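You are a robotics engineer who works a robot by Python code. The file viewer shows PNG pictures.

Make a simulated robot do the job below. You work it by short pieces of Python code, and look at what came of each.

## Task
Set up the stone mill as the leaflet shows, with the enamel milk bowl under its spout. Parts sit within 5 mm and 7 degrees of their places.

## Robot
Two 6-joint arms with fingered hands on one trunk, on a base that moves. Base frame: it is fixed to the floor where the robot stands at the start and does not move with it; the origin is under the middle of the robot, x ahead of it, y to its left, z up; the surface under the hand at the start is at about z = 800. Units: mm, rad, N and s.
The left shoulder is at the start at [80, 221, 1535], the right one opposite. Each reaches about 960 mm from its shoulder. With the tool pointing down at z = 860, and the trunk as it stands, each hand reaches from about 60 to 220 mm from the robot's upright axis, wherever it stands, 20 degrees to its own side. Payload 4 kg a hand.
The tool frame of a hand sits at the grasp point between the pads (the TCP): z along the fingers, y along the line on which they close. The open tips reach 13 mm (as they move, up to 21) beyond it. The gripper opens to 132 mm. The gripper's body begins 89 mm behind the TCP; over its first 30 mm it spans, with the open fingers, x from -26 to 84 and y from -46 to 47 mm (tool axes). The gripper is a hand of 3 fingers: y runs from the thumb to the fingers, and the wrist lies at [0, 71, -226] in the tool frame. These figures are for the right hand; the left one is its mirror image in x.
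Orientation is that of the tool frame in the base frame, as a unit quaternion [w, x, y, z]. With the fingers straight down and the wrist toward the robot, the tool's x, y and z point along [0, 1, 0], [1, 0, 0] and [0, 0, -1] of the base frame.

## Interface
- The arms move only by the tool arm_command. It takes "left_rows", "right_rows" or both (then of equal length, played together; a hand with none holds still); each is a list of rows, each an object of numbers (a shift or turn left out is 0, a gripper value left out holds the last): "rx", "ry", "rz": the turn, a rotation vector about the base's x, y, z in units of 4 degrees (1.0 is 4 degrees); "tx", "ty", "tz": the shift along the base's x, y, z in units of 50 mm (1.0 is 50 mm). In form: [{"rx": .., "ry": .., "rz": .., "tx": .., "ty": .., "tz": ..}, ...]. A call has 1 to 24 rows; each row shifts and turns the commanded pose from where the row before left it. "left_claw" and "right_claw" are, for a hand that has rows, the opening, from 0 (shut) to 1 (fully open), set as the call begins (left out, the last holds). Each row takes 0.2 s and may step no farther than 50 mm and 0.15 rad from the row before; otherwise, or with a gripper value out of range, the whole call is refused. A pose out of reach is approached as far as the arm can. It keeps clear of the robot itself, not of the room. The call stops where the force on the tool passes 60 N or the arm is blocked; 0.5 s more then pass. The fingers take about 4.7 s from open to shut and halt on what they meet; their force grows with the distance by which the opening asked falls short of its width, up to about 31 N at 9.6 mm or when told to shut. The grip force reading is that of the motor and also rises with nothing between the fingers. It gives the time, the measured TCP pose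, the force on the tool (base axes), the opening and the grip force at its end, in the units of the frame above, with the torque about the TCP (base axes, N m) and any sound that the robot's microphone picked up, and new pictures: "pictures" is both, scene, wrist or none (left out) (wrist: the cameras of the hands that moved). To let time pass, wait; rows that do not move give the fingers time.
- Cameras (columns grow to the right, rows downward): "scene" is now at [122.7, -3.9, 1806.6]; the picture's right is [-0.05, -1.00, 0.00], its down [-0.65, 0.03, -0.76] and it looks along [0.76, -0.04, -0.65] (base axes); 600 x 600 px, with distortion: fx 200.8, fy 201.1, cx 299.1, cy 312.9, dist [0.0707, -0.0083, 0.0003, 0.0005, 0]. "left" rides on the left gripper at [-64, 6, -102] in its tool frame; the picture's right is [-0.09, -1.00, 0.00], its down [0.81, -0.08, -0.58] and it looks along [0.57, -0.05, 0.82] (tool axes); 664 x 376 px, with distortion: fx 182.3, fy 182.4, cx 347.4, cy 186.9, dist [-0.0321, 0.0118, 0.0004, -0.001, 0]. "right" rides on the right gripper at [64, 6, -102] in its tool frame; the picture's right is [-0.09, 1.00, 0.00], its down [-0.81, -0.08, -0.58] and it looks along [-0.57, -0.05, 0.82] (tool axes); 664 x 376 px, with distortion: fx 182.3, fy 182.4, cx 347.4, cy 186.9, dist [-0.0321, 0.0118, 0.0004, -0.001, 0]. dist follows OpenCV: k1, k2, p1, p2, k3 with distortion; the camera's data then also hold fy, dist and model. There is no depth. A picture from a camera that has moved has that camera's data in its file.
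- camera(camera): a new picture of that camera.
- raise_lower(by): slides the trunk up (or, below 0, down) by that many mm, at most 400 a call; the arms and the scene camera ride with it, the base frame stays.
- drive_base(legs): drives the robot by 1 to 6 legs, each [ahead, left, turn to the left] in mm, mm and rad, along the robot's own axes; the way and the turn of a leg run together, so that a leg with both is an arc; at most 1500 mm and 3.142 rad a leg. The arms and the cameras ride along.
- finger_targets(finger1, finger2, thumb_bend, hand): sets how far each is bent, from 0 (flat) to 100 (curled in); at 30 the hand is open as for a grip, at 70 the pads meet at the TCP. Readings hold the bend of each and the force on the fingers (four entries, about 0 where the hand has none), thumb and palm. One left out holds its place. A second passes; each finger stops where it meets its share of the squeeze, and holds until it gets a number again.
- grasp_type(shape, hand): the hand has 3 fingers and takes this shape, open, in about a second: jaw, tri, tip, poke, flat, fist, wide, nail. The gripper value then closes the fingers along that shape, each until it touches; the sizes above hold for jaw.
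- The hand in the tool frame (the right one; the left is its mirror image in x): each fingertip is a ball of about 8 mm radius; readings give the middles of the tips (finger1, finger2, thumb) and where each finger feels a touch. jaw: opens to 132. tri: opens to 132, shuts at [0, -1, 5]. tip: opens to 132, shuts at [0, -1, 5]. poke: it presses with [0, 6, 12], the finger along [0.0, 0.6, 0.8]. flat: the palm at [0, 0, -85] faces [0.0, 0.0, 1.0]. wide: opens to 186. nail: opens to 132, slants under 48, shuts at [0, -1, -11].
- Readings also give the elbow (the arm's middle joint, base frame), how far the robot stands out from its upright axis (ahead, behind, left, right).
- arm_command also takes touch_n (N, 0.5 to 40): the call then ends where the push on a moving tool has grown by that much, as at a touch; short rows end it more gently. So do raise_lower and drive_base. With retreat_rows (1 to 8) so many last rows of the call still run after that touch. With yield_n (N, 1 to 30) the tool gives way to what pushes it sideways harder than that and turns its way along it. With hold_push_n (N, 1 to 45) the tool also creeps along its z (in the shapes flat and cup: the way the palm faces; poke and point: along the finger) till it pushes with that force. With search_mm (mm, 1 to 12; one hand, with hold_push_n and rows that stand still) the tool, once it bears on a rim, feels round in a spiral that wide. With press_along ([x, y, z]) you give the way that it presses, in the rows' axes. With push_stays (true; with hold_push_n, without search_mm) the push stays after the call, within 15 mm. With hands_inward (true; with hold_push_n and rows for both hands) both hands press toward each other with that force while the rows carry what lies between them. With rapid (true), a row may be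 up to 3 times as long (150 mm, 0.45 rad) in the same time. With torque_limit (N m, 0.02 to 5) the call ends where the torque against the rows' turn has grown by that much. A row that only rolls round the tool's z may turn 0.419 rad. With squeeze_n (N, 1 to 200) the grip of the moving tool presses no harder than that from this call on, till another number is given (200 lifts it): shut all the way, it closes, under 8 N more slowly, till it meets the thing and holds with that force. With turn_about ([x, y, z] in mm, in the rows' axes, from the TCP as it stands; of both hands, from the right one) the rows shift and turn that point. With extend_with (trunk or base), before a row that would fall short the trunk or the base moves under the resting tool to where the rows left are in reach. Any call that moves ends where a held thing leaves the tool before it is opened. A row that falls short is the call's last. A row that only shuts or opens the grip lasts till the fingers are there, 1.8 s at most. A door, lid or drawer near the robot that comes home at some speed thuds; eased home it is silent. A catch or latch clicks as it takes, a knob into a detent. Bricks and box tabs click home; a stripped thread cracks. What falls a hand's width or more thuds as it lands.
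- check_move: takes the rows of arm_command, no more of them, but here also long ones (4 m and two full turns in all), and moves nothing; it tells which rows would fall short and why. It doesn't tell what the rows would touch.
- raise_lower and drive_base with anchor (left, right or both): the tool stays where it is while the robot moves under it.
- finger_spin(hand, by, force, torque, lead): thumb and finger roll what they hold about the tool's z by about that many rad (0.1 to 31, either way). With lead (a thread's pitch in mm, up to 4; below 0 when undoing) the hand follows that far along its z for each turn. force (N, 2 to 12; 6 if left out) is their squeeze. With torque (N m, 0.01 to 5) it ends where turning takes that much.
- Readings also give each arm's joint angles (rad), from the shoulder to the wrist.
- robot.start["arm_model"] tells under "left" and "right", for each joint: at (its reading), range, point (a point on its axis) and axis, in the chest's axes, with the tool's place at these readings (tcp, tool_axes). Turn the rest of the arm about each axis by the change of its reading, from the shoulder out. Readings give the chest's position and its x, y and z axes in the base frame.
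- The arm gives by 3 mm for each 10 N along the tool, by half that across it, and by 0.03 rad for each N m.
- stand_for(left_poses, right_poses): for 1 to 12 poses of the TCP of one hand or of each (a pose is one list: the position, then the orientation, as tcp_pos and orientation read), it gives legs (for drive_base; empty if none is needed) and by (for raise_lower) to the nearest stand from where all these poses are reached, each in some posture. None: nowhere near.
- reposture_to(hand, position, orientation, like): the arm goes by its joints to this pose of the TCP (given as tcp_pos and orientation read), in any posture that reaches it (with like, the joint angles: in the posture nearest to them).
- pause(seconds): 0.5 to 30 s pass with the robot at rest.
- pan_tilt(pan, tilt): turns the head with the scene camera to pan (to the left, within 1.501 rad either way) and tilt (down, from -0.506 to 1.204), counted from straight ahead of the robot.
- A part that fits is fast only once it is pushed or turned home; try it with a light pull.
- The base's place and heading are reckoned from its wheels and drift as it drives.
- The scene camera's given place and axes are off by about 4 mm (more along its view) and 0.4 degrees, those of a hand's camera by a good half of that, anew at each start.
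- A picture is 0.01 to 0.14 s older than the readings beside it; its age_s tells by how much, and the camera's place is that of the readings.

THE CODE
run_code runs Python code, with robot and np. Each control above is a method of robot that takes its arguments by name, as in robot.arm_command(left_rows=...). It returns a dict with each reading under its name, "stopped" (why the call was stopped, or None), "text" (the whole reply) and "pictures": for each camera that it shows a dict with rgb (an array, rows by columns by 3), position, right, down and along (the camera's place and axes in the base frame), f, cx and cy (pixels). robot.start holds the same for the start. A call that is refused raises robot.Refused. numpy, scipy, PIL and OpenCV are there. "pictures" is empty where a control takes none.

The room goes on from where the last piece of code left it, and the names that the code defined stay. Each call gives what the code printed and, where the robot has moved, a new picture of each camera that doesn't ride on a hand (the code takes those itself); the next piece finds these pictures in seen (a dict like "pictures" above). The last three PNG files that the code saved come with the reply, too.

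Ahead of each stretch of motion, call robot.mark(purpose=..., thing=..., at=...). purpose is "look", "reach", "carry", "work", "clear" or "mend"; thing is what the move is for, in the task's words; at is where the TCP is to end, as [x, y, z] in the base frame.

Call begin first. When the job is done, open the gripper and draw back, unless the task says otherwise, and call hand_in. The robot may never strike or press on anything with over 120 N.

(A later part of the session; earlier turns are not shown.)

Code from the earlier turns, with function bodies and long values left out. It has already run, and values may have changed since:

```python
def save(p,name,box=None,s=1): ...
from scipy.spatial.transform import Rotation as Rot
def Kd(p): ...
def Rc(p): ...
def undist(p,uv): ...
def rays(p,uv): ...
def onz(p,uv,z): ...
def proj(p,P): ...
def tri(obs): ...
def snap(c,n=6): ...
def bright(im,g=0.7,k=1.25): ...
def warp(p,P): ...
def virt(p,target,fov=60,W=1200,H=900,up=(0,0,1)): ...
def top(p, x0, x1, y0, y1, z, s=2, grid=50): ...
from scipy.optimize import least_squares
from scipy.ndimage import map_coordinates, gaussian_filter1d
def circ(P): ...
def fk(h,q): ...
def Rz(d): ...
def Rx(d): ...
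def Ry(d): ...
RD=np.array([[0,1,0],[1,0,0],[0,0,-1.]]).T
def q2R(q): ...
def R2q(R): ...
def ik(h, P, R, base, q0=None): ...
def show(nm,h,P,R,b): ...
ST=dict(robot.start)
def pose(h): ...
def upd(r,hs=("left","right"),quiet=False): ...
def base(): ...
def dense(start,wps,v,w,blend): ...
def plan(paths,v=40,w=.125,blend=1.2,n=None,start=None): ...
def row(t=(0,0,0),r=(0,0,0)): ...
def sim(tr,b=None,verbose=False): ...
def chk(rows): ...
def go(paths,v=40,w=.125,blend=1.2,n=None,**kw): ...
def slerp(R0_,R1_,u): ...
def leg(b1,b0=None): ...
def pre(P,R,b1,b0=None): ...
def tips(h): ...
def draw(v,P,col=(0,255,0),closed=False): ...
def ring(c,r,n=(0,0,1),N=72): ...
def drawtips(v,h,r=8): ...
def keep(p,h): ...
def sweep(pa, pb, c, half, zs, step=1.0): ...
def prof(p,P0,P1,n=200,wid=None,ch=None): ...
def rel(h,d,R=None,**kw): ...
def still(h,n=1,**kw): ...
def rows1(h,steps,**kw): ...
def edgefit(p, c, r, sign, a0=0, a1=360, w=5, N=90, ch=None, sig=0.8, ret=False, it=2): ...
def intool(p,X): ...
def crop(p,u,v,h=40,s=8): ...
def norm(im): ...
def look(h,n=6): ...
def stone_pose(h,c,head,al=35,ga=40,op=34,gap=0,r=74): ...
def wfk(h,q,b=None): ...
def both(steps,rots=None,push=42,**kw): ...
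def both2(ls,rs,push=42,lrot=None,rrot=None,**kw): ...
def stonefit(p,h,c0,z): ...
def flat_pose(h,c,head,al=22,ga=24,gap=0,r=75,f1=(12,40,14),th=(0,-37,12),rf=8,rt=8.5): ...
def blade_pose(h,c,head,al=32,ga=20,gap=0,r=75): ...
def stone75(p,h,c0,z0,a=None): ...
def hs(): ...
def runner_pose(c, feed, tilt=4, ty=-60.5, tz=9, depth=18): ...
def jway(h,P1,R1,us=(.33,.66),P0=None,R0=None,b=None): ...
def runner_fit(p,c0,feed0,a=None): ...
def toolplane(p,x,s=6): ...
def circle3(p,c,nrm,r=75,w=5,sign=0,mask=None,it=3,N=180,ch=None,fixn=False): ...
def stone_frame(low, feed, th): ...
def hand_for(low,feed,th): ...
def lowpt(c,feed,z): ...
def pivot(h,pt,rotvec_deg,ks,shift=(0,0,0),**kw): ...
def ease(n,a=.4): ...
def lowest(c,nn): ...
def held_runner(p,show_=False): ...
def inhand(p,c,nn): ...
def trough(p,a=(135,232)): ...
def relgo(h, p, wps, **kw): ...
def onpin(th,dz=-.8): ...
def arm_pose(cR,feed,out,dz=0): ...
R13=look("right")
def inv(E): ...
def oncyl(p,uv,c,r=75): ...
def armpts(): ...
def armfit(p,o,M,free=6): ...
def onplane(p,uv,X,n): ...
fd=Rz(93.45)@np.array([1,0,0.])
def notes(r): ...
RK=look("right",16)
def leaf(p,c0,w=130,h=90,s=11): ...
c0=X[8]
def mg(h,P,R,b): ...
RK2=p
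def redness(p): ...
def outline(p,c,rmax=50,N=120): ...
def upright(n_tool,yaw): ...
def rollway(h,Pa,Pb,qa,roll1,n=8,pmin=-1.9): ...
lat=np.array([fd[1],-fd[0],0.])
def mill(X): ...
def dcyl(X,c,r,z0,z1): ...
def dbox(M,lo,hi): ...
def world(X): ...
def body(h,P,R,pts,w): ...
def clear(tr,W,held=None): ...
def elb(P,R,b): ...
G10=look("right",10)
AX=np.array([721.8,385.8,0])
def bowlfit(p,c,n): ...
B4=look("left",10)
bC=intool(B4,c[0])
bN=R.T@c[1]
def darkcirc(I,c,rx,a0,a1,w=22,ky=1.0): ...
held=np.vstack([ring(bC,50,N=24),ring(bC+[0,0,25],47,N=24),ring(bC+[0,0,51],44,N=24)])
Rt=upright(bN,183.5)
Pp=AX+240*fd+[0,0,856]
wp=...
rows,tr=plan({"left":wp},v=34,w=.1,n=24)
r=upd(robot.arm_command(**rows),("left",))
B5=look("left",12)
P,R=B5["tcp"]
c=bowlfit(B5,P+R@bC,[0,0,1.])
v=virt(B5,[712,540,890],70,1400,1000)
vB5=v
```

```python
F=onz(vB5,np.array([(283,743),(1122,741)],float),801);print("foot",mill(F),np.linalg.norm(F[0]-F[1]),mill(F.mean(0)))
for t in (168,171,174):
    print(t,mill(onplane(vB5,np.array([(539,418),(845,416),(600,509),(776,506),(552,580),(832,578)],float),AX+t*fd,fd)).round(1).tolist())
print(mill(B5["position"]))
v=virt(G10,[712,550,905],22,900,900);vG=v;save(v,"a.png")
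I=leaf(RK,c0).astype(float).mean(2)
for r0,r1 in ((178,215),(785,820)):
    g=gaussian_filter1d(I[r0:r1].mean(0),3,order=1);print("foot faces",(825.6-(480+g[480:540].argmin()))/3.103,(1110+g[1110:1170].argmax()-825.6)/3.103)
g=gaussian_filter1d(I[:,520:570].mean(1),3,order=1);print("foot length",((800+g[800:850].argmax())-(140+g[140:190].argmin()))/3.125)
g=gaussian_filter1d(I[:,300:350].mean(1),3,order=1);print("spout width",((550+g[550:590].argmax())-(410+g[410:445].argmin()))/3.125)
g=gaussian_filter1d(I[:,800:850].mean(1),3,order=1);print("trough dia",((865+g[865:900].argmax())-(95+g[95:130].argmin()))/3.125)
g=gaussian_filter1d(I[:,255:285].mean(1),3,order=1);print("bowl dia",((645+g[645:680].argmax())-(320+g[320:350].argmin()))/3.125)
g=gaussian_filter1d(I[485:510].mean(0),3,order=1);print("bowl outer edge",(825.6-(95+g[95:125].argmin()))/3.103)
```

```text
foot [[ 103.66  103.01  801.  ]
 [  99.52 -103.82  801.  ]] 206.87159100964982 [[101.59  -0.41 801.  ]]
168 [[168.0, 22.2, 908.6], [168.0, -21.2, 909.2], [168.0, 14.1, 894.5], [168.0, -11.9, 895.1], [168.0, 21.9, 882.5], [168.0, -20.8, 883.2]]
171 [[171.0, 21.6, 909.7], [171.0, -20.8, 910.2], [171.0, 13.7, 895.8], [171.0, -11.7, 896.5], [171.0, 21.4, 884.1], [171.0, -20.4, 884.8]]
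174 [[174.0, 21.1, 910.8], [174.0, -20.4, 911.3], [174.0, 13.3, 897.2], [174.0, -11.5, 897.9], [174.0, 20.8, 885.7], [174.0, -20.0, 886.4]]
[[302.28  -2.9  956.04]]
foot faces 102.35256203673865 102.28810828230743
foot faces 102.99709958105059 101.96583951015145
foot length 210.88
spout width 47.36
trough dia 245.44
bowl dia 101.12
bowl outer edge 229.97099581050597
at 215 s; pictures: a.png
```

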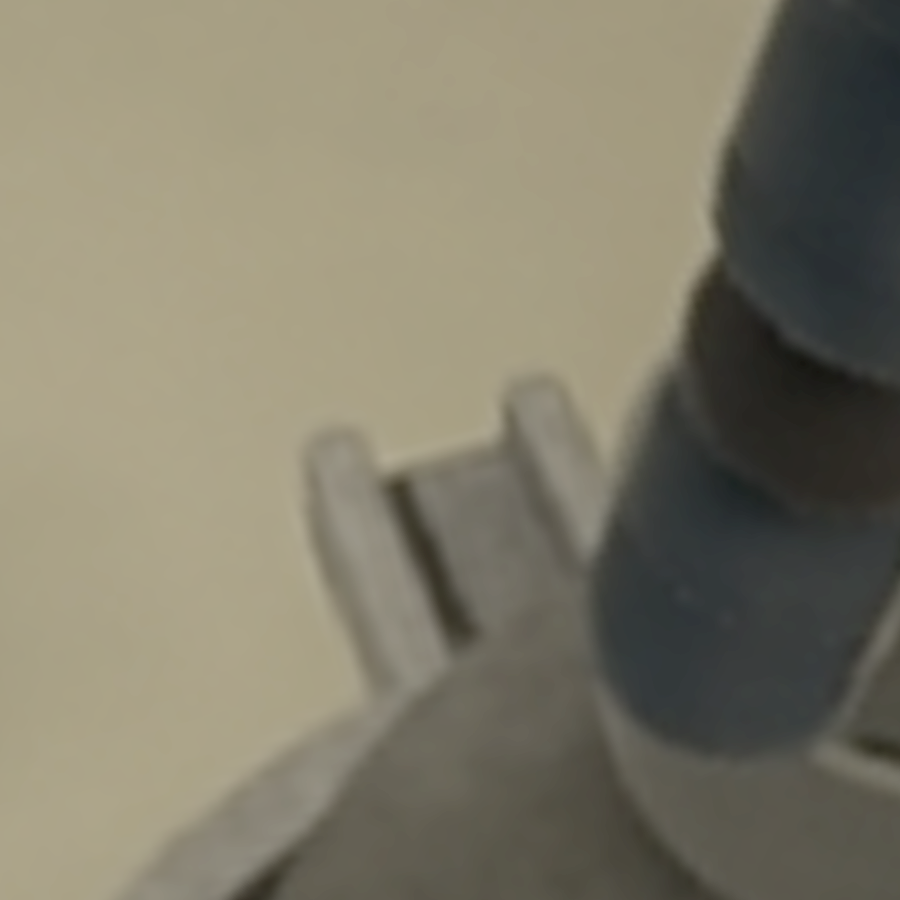

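```python
r=rel("left",-62*fd-1.1*lat+[0,0,-3],v=14)
B6=look("left",12);P,R=B6["tcp"];print(P,mill(P))
c=bowlfit(B6,P+R@bC,[0,0,1.]);print(c,intool(B6,c[0]),mill(c[0]))
save(bright(B6["rgb"]),"a.png",s=2)
v=virt(B6,[712,530,870],85,1400,1000);vB6=v;save(v,"b.png")
```

```text
t 217.0 stopped: None {'left_touch': [[-11.3, 46.6, 4.3], [10.3, 47.4, 4.4], [-0.6, -47.0, -2.7]], "left joints allow a turn about the tool's z of": [1.745, -0.524]}
  left [709.6 563.9 853. ] [0.003, 0.726, -0.688, 0.001] F [ 0.5 -0.3 -0.6] T [0.02 0.02 0.  ] w 86.1 gf 27.9 ff [13.9, 13.6, 0.1, 0.1, 26.9, 0.0] q [ 0.45  0.44  1.25  0.48 -1.17  2.36]
[710.3  563.19 852.49] [[177.76  -0.8  852.49]]
(array([709.42, 563.98, 860.14]), array([-0.01,  0.  ,  1.  ]), 0.19, 126) [-0.79  0.85 -7.66] [[178.61  -1.63 860.14]]
at 217 s; pictures: scene, a.png, b.png
```

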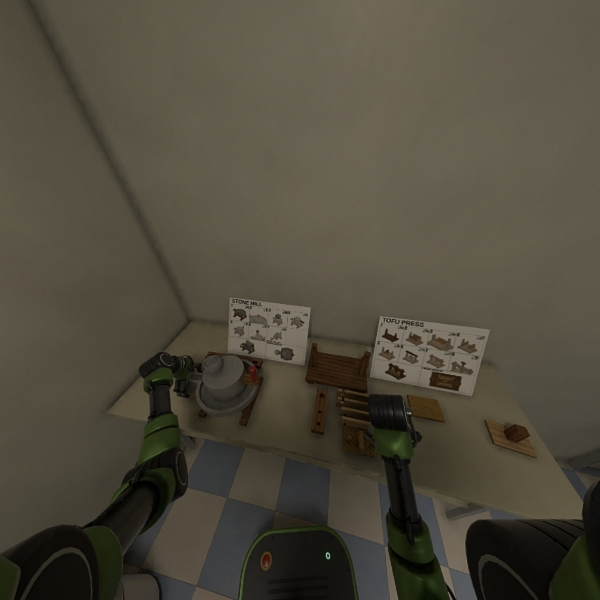

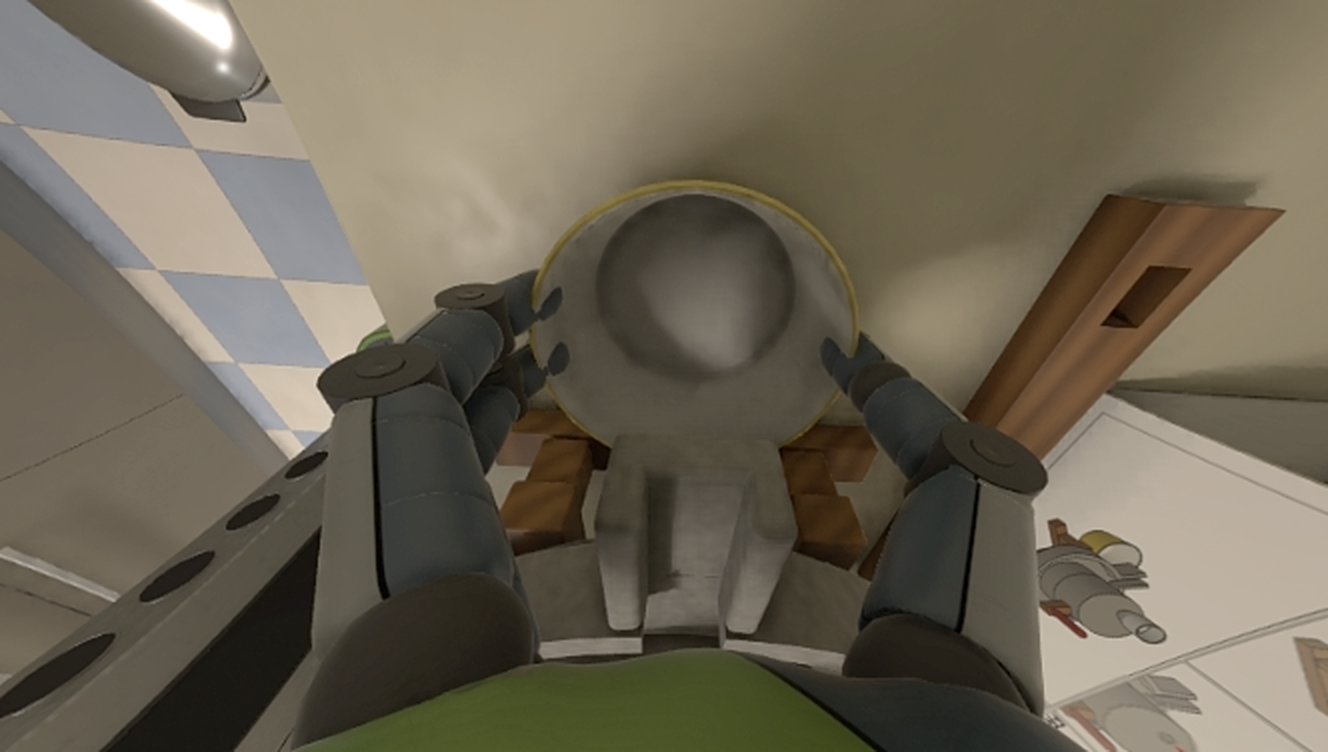

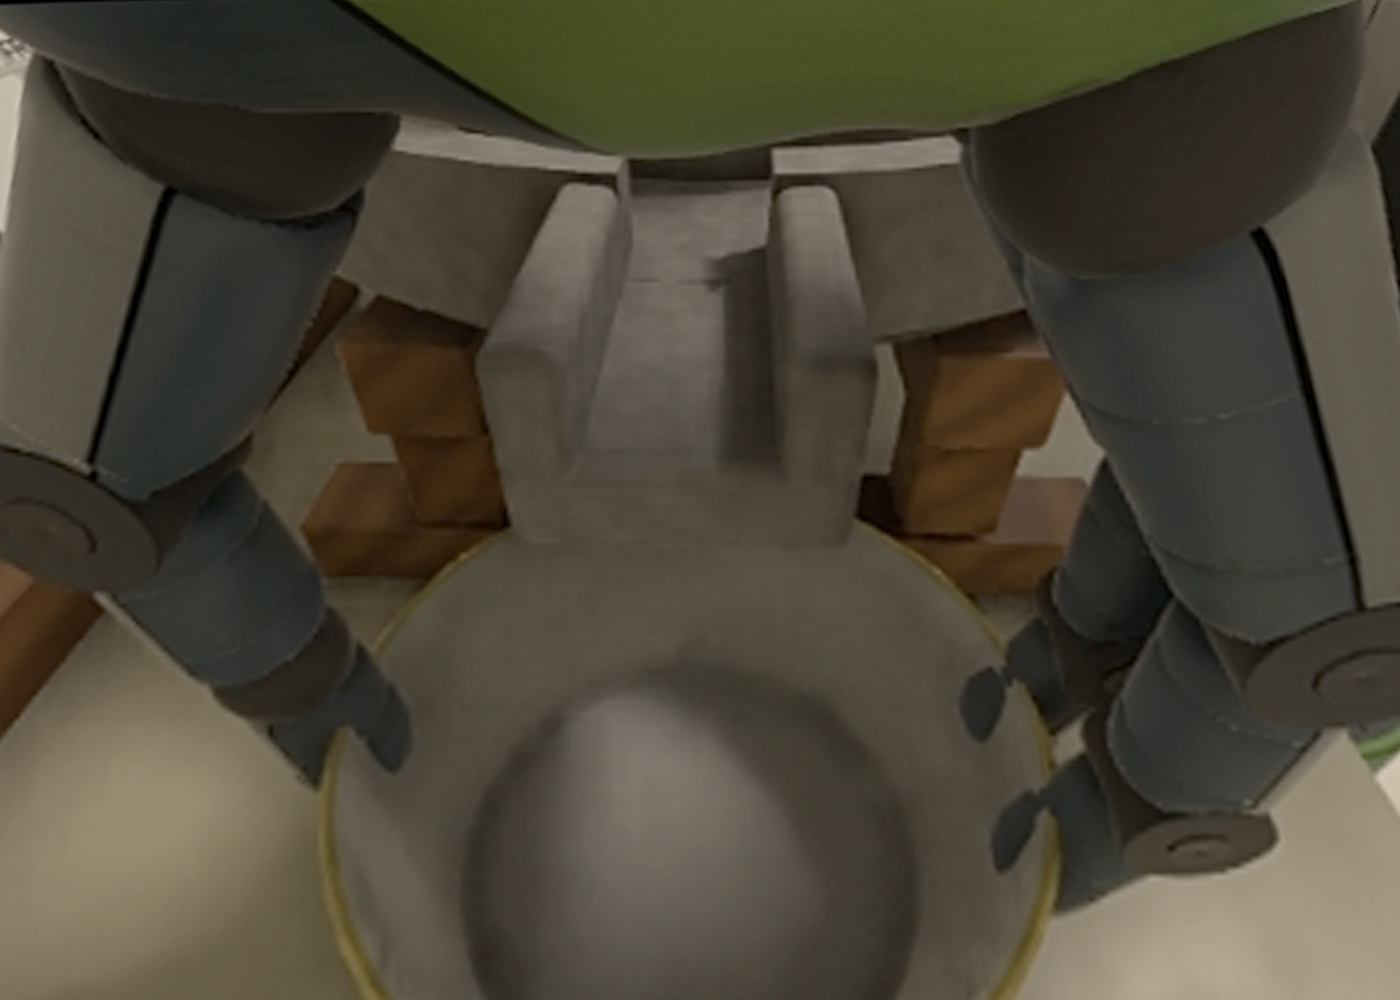

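```python
for nm,a,b_ in (("floorL",(600,509),(565,479)),("floorR",(776,506),(784,479)),("botL",(552,580),(517,542)),("botR",(832,578),(847,545)),("topL",(539,418),(478,366)),("topR",(845,416),(877,370)),("footTL",(268,684),(302,525)),("blockL",(362,565),(366,431)),("blockR",(1034,565),(1043,446))):
    x,e=tri([(vB5,a),(vB6,b_)]);print(nm,mill(x).round(1),e)
print("floor with G10",mill(tri([(vB6,(674.5,479)),(vG,(446,462))])[0]))
print("foot bottom",mill(onz(vB6,np.array([(335,575),(420,577),(975,592),(1030,593)],float),801)).round(1).tolist())
print(mill(onplane(vB6,np.array([(478,366),(877,370),(565,479),(784,479),(517,542),(847,545)],float),AX+172*fd,fd)).round(1).tolist())
print("trough gap",mill(onz(vB6,np.array([(615,171),(774,173)],float),914)).round(1).tolist())
```

```text
floorL [[170.4  13.8 895.6]] [0.0, 0.0]
floorR [[169.3 -12.1 895.8]] [0.3, 0.3]
botL [[168.9  21.9 883. ]] [0.1, 0.1]
botR [[166.9 -21.4 882.6]] [0.4, 0.4]
topL [[166.3  22.7 908.2]] [0.3, 0.3]
topR [[164.2 -22.  907.9]] [0.2, 0.2]
footTL [[ 97.1 107.4 814. ]] [0.3, 0.3]
blockL [[102.9  77.1 850.4]] [0.3, 0.3]
blockR [[100.1 -75.5 850.2]] [0.1, 0.1]
floor with G10 [[169.66   0.93 895.56]]
foot bottom [[102.5, 100.7, 801.0], [102.1, 77.3, 801.0], [99.9, -72.2, 801.0], [99.5, -86.8, 801.0]]
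[[172.0, 20.7, 912.0], [172.0, -20.5, 912.8], [172.0, 13.3, 896.9], [172.0, -12.2, 898.0], [172.0, 20.7, 886.2], [172.0, -20.7, 887.7]]
trough gap [[117.9, 13.5, 914.0], [117.5, -11.2, 914.0]]
at 217 s; pictures: none, as the robot has not moved
```

```python
r=rows1("left",[-.7*fd+1.6*lat+[0,0,-2.5]]+[[0,0,-2]]*5,touch_n=2.5);notes(r)
B7=look("left",12);P,R=B7["tcp"]
def bowlrep(q):
    P,R=q["tcp"];c=bowlfit(q,[711,563.5,852.3],[0,0,1.]);print("bowl",mill(c[0]).round(1),c[1].round(3),c[2:],edgefit(q,[711,563.5,852.2],47.5,1,w=4,a0=-20,a1=200,ch=(.5,.5,-1)))
bowlrep(B7)
v=virt(B7,[712,530,870],85,1400,1000);vB7=v;save(v,"b.png")
```

```text
t 218.8 stopped: stopped in row 6 (left hand): the force on the tool changed by as much as was asked; the commanded pose now lies on the row's line, as far along as the tool got {'left_touch': [[-10.7, 46.8, 3.9], [10.5, 47.1, 3.3], [-1.1, -46.0, -2.9]], "left joints allow a turn about the tool's z of": [1.571, -0.524], 'stopped in row 6 (left hand)': "the force on the tool changed by as much as was asked; the commanded pose now lies on the row's line, as far along as the tool got"}
  left [712.9 560.5 846.1] [0.004, 0.726, -0.688, 0.001] F [ 0.  -0.8  0.9] T [0.02 0.1  0.02] w 86.0 gf 27.6 ff [14.0, 13.8, 0.1, 0.0, 27.3, 0.1] q [ 0.45  0.44  1.23  0.48 -1.15  2.35]
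["stopped in row 6 (left hand): the force on the tool changed by as much as was asked; the commanded pose now lies on the row's line, as far along as the tool got"]
bowl [[176.1   0.9 853.1]] [-0.01  0.    1.  ] (0.19, 132) (array([712.29, 561.03,  47.88]), 0.2, 77)
at 219 s; pictures: scene, b.png
```

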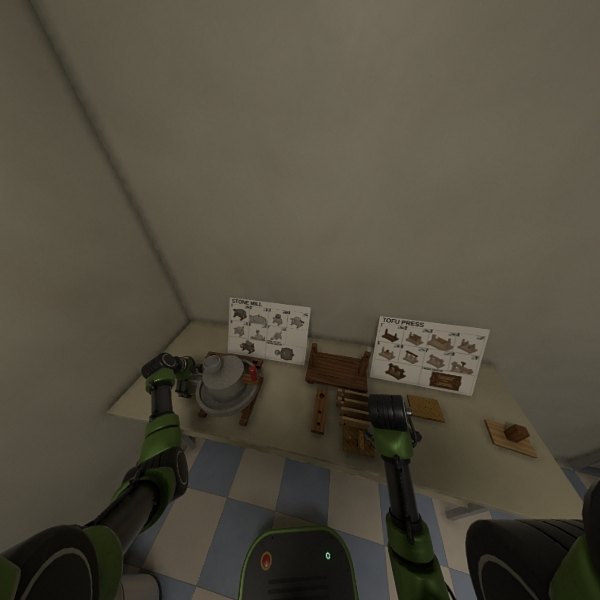

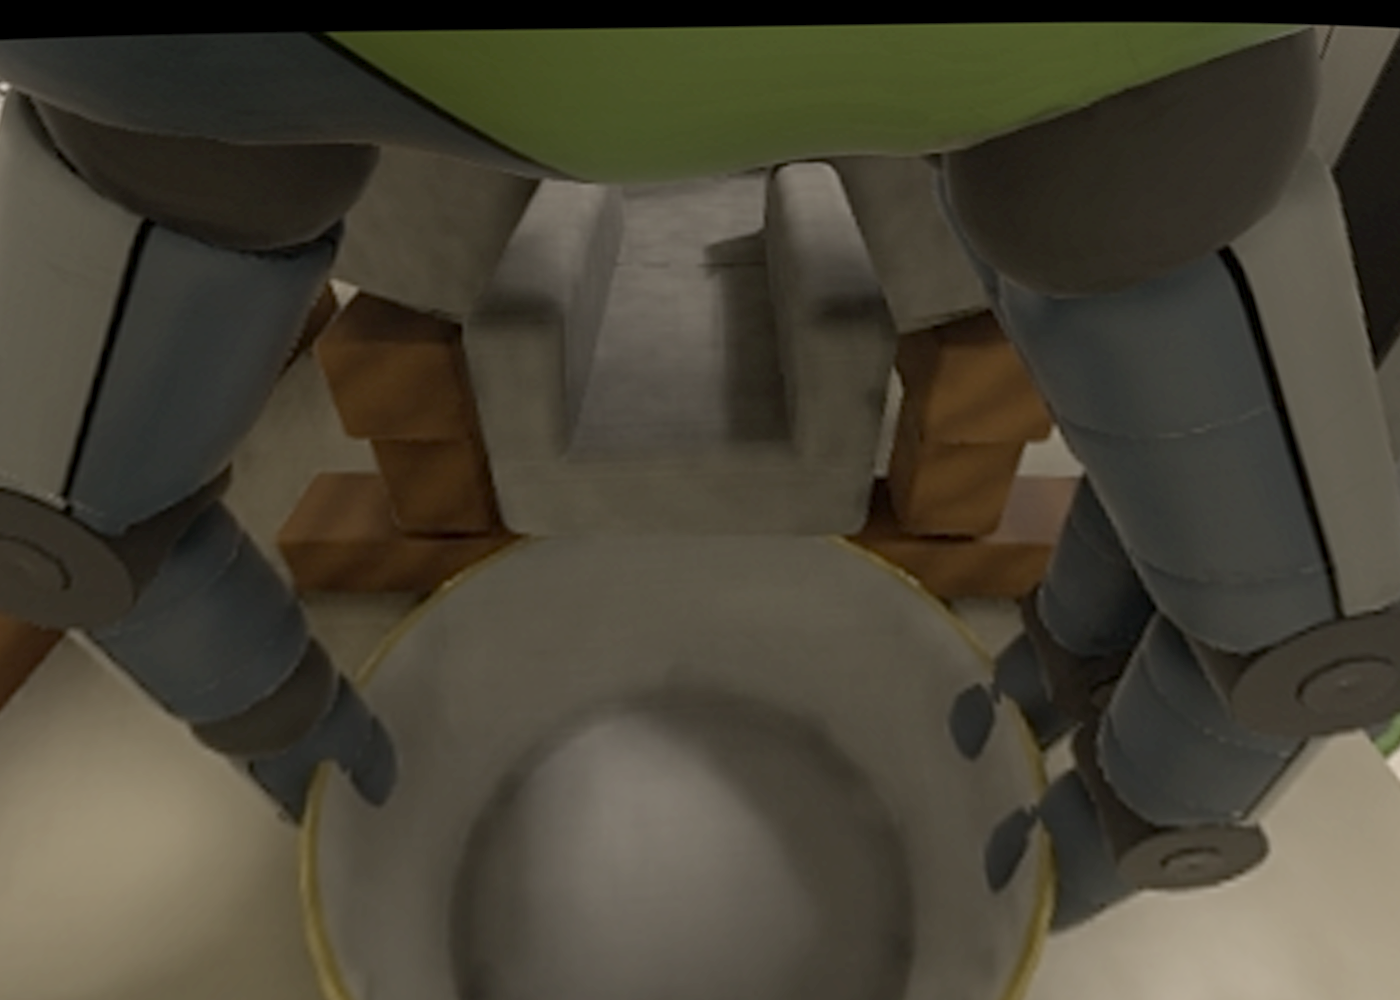

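```python
print("floor",mill(onz(vB7,np.array([(567,457),(800,455)],float),895.7)).round(1).tolist())
print("bottom",mill(onz(vB7,np.array([(506,534),(862,533)],float),883.5)).round(1).tolist(),"B6",mill(onz(vB6,np.array([(517,542),(847,545)],float),883.5)).round(1).tolist())
print("foot bottom",mill(onz(vB7,np.array([(301,591),(420,592),(960,596),(1020,597)],float),801)).round(1).tolist())
print("blocks",mill(onz(vB7,np.array([(346,437),(1050,440)],float),850.3)).round(1).tolist())
# relative motion between B6 and B7 from the fixed scene
pts=[((565,479),(567,457),895.7),((784,479),(800,455),895.7),((517,542),(506,534),883.5),((847,545),(862,533),883.5),((366,431),(346,437),850.3),((302,525),(278,538),817),((337,464),(316,475),817),((997,532),(997,533),817)]
X=np.array([onz(vB6,a,z) for a,_,z in pts]);U=np.array([b_ for _,b_,_ in pts],float)
f=least_squares(lambda d:(proj(vB7,X+d)-U).ravel(),[0,0,0],loss="soft_l1");print("frame shift",f.x@fd,f.x@lat,f.x[2],np.std(f.fun))
```

```text
floor [[168.1, 13.4, 895.7], [167.1, -13.0, 895.7]]
bottom [[167.9, 22.4, 883.5], [166.6, -21.7, 883.5]] B6 [[169.3, 21.8, 883.5], [167.7, -21.6, 883.5]]
foot bottom [[101.4, 104.3, 801.0], [101.0, 73.1, 801.0], [99.1, -67.6, 801.0], [99.1, -83.1, 801.0]]
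blocks [[101.1, 77.8, 850.3], [98.6, -76.7, 850.3]]
frame shift -0.8118390449131536 -0.10785209563481228 0.6919439028016608 2.3325935239966626
at 219 s; pictures: none, as the robot has not moved
```

```python
r=rows1("left",[1.7*fd-.4*lat+[0,0,-.3]])
robot.mark(purpose="clear",thing="enamel milk bowl",at=[600,640,960])
r=still("left",4,left_claw=116/132)
B8=look("left",12);bowlrep(B8)
v=virt(B8,[712,530,870],85,1400,1000);vB8=v;save(v,"b.png")
```

```text
t 219.5 stopped: None {'left_touch': [[-12.0, 47.0, 4.0], [10.2, 47.9, 4.1], [-0.3, -45.9, -2.6]], "left joints allow a turn about the tool's z of": [1.571, -0.524]}
  left [711.9 563.2 844.2] [0.003, 0.726, -0.688, 0.001] F [1.2 0.  1.9] T [ 0.    0.05 -0.02] w 86.0 gf 28.4 ff [13.6, 13.5, 0.1, 0.0, 27.4, 0.0] q [ 0.45  0.44  1.23  0.48 -1.15  2.35]
t 221.2 stopped: None {'left_mean force': [0.28, -0.07, 0.67], 'right_mean force': [-0.12, -0.08, -0.15], "left joints allow a turn about the tool's z of": [1.571, -0.524]}
  left [710.8 564.  843.6] [0.003, 0.726, -0.688, 0.001] F [-0.4 -0.1 -0.2] T [ 0.01  0.01 -0.04] w 114.7 gf 0.0 ff [0.0, 0.1, 0.0, 0.0, 0.0, 0.0] q [ 0.45  0.44  1.22  0.48 -1.15  2.35]
bowl [[178.8  -0.6 852.5]] [ 0.01 -0.01  1.  ] (0.12, 152) (array([710.38, 564.07,  47.53]), 0.12, 90)
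at 221 s; pictures: scene, b.png
```

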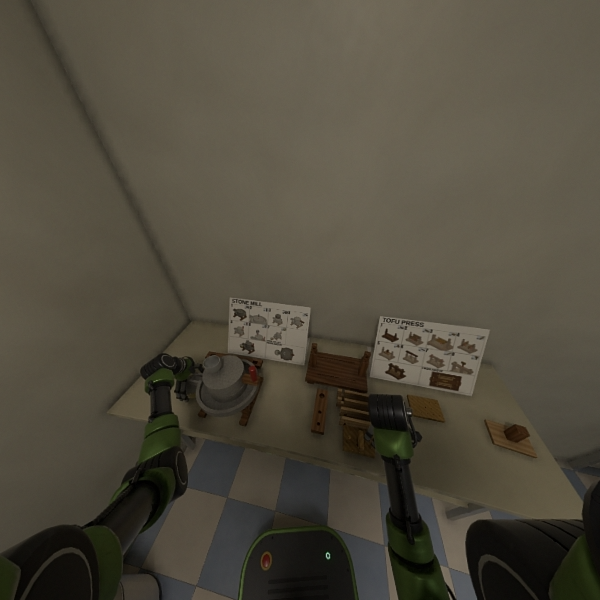

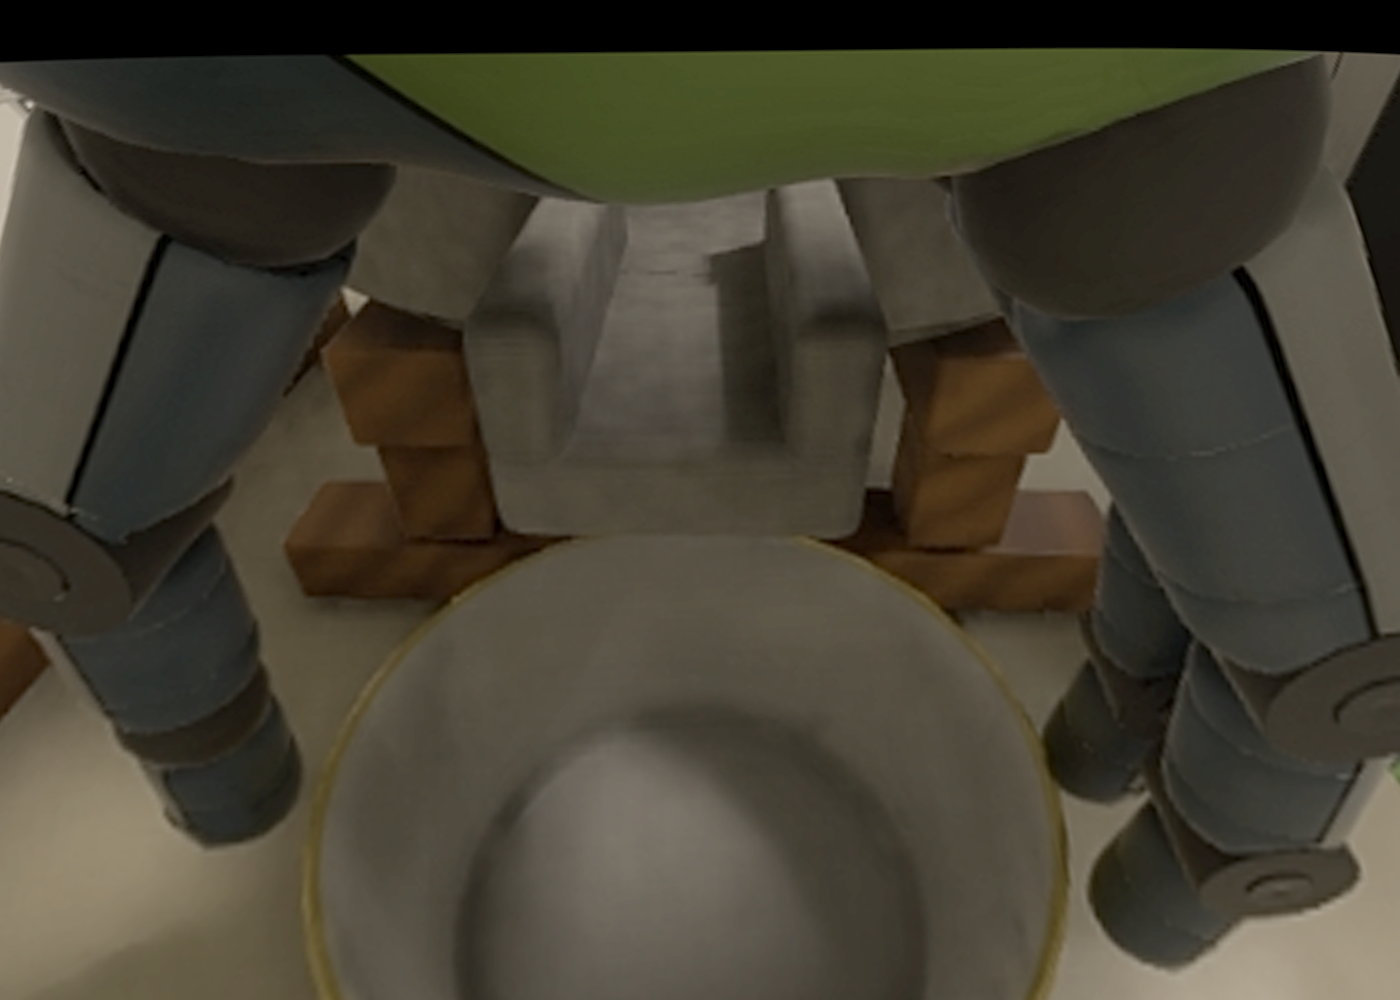

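```python
print("foot",mill(onz(vB8,np.array([(306,596),(1088,610)],float),801)).round(1).tolist(),"floor",mill(onz(vB8,np.array([(562,462),(794,459)],float),895.7)).round(1).tolist())
P,R=pose("left")
Rend=Rot.from_rotvec(-np.radians(15)*lat).as_matrix()@Rz(183.5)@RD;print(Rend[:,2])
wp=[(P+6*fd+[0,0,30],None),(P+55*fd-10*lat+[0,0,95],None),([640,650,1010],Rend)]
rows,tr=plan({"left":wp},v=28)
clear(tr,{"left":116});t=robot.check_move(**rows)["text"];print(t)
if t.startswith("every row"):
    robot.mark(purpose="clear",thing="enamel milk bowl",at=[640,650,1010])
    r=upd(robot.arm_command(**rows));notes(r)
B9=look("left",12);bowlrep(B9)
save(bright(B9["rgb"]),"a.png",s=2)
S3=snap("scene",14);save(virt(S3,[740,380,900],36,1300,1000),"b.png")
save(virt(B9,[715,450,920],65,1200,1100),"c.png")
```

```text
foot [[102.5, 104.3, 801.0], [99.5, -99.5, 801.0]] floor [[170.6, 13.4, 895.7], [168.9, -12.7, 895.7]]
[ 0.02 -0.26 -0.97]
left err 0.0 margin 0.35 [ 0.71  0.71  1.24  0.7  -1.66  2.44] {'runner': (59, 0, 35), 'trough': (38, 0, 7), 'spout': (12, 0, 7), 'stand': (50, 0, 1), 'beam': (59, 0, 22)}
every row is in reach
left fingertips at the last pose, as now bent (base frame): [[576.0, 656.0, 1003.0], [576.0, 633.0, 1009.0], [708.0, 653.0, 1007.0]]
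t 223.8 stopped: None {"left joints allow a turn about the tool's z of": [0.873, -0.524]}
  left [ 641.1  649.8 1010. ] [0.09, 0.722, -0.679, 0.095] F [-0.1  0.5  0.8] T [-0.05 -0.01  0.02] w 114.7 gf 0.1 ff [0.1, 0.0, 0.0, 0.0, 0.1, 0.0] q [ 0.71  0.7   1.24  0.7  -1.65  2.44]
  right [ 683.3 -193.1  966.9] [-0.001, -0.486, 0.874, 0.001] F [-0.6  0.7 -0.3] T [0.02 0.01 0.03] w 77.2 gf 0.1 ff [0.1, 0.0, 0.0, 0.0, 0.0, 0.0] q [ 0.   -0.26  2.43 -0.52 -1.67 -2.46]
[]
bowl [[176.1  -1.  848.3]] [0.01 0.01 1.  ] (0.18, 124) (array([708.88, 564.47,  46.66]), 0.2, 81)
at 224 s; pictures: scene, a.png, b.png, c.png
```

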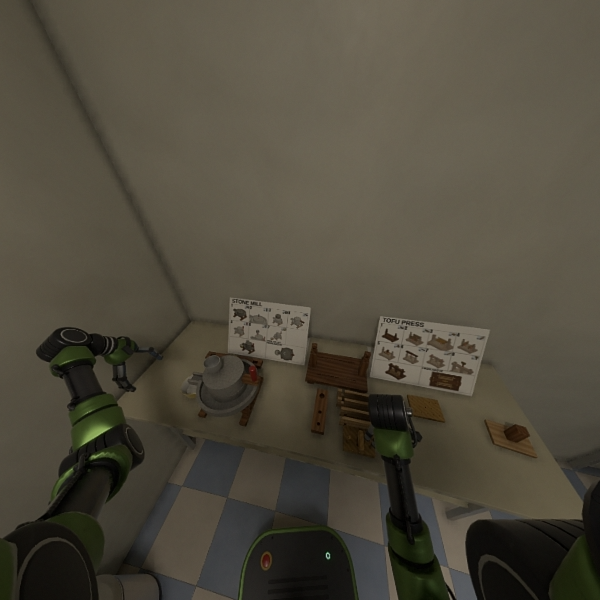

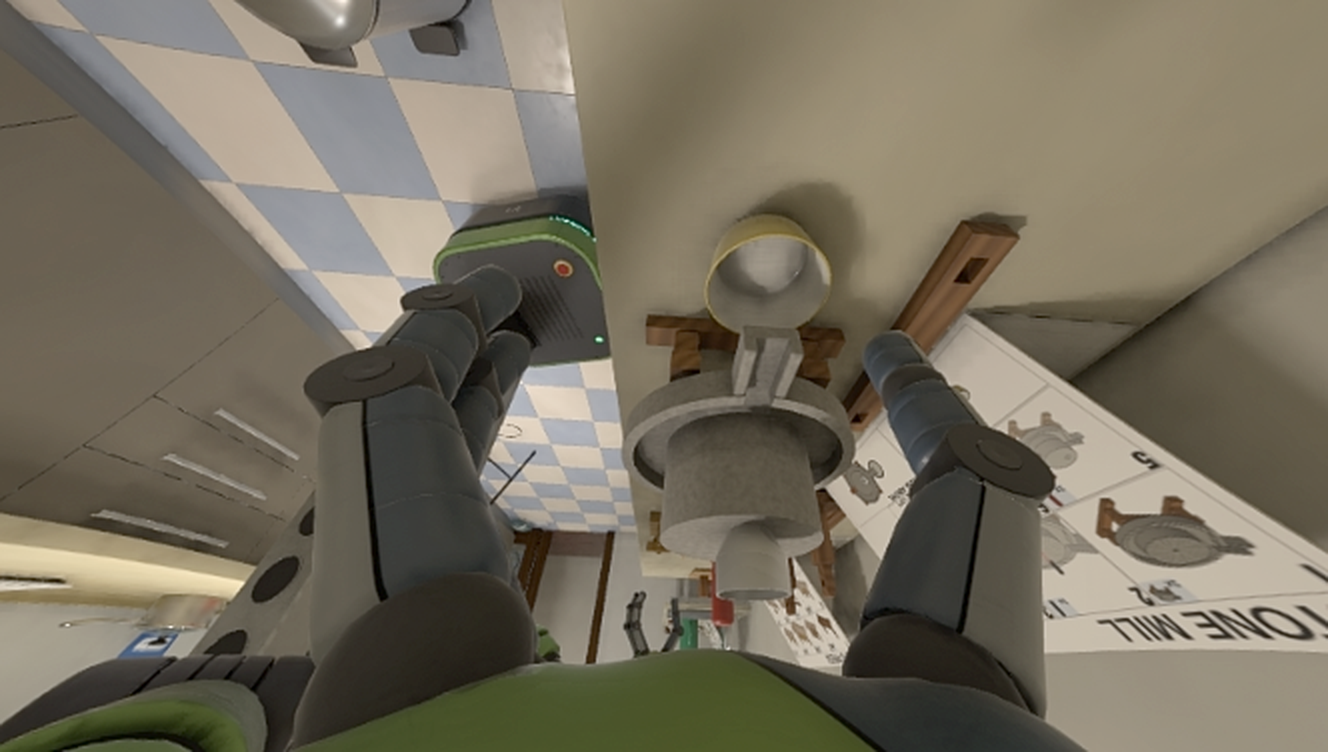

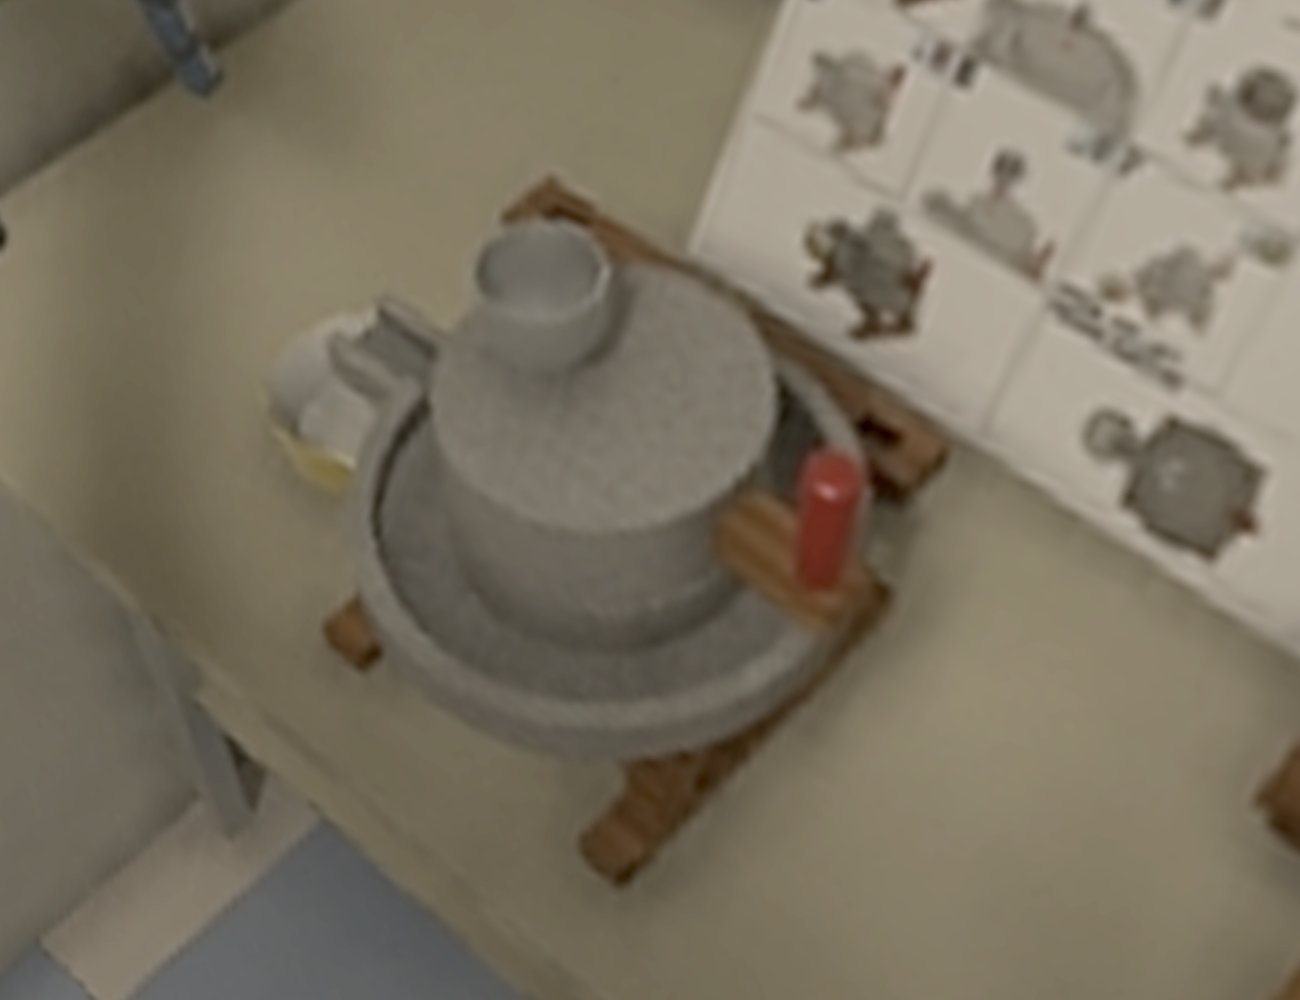

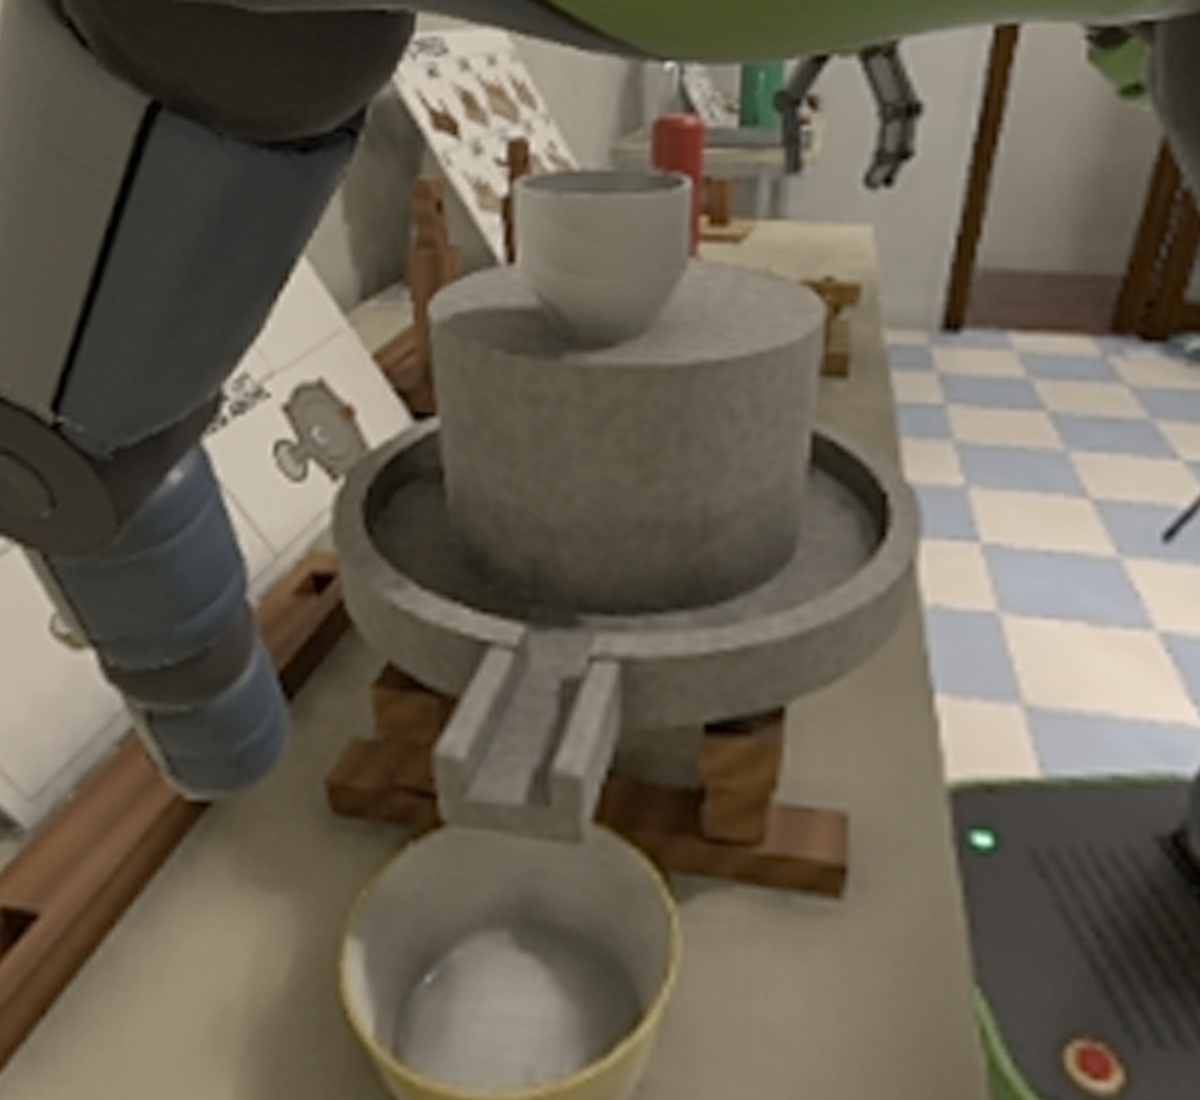

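```python
v=virt(B9,[715,450,920],65,1200,1100)
print("foot",mill(onz(v,np.array([(333,810),(843,896)],float),801)).round(1).tolist())
print("spout floor",mill(onz(v,np.array([(467,798),(552,808)],float),895.7)).round(1).tolist())
print("bowl",mill([708.88,564.47,852.2]).round(1))
t=edgefit(B9,[AX[0],AX[1],914],110,1,a0=110,a1=205,w=4);print("trough",t)
def overlay(v):
    draw(v,ring(AX+179*fd+[0,0,852],50),(0,255,0),True)
    draw(v,ring(AX+[0,0,994],75),(0,255,0),True);draw(v,ring(AX+[0,0,914],122),(0,255,255),True)
    draw(v,ring(AX+36*fd+[0,0,1045],28.5),(0,255,0),True)
    for z in (974,1041): draw(v,ring(AX-122*fd+[0,0,z],11.5),(0,255,0),True)
    draw(v,np.array([AX-a*fd+b_*lat+[0,0,974] for a,b_ in ((75,15),(140,15),(140,-15),(75,-15))]),(0,255,0),True)
    return v
save(overlay(v),"a.png");save(overlay(virt(S3,[740,380,920],28,1200,1000)),"b.png")
pR=look("right",10);save(overlay(virt(pR,[725,300,960],40,1000,900)),"c.png")
```

```text
foot [[100.5, 103.2, 801.0], [97.5, -104.7, 801.0]]
spout floor [[170.1, 11.8, 895.7], [168.4, -13.0, 895.7]]
bowl [[179.1  -2.1 852.2]]
trough (array([724.3 , 383.57, 110.61]), 0.24, 80)
at 224 s; pictures: a.png, b.png, c.png
```

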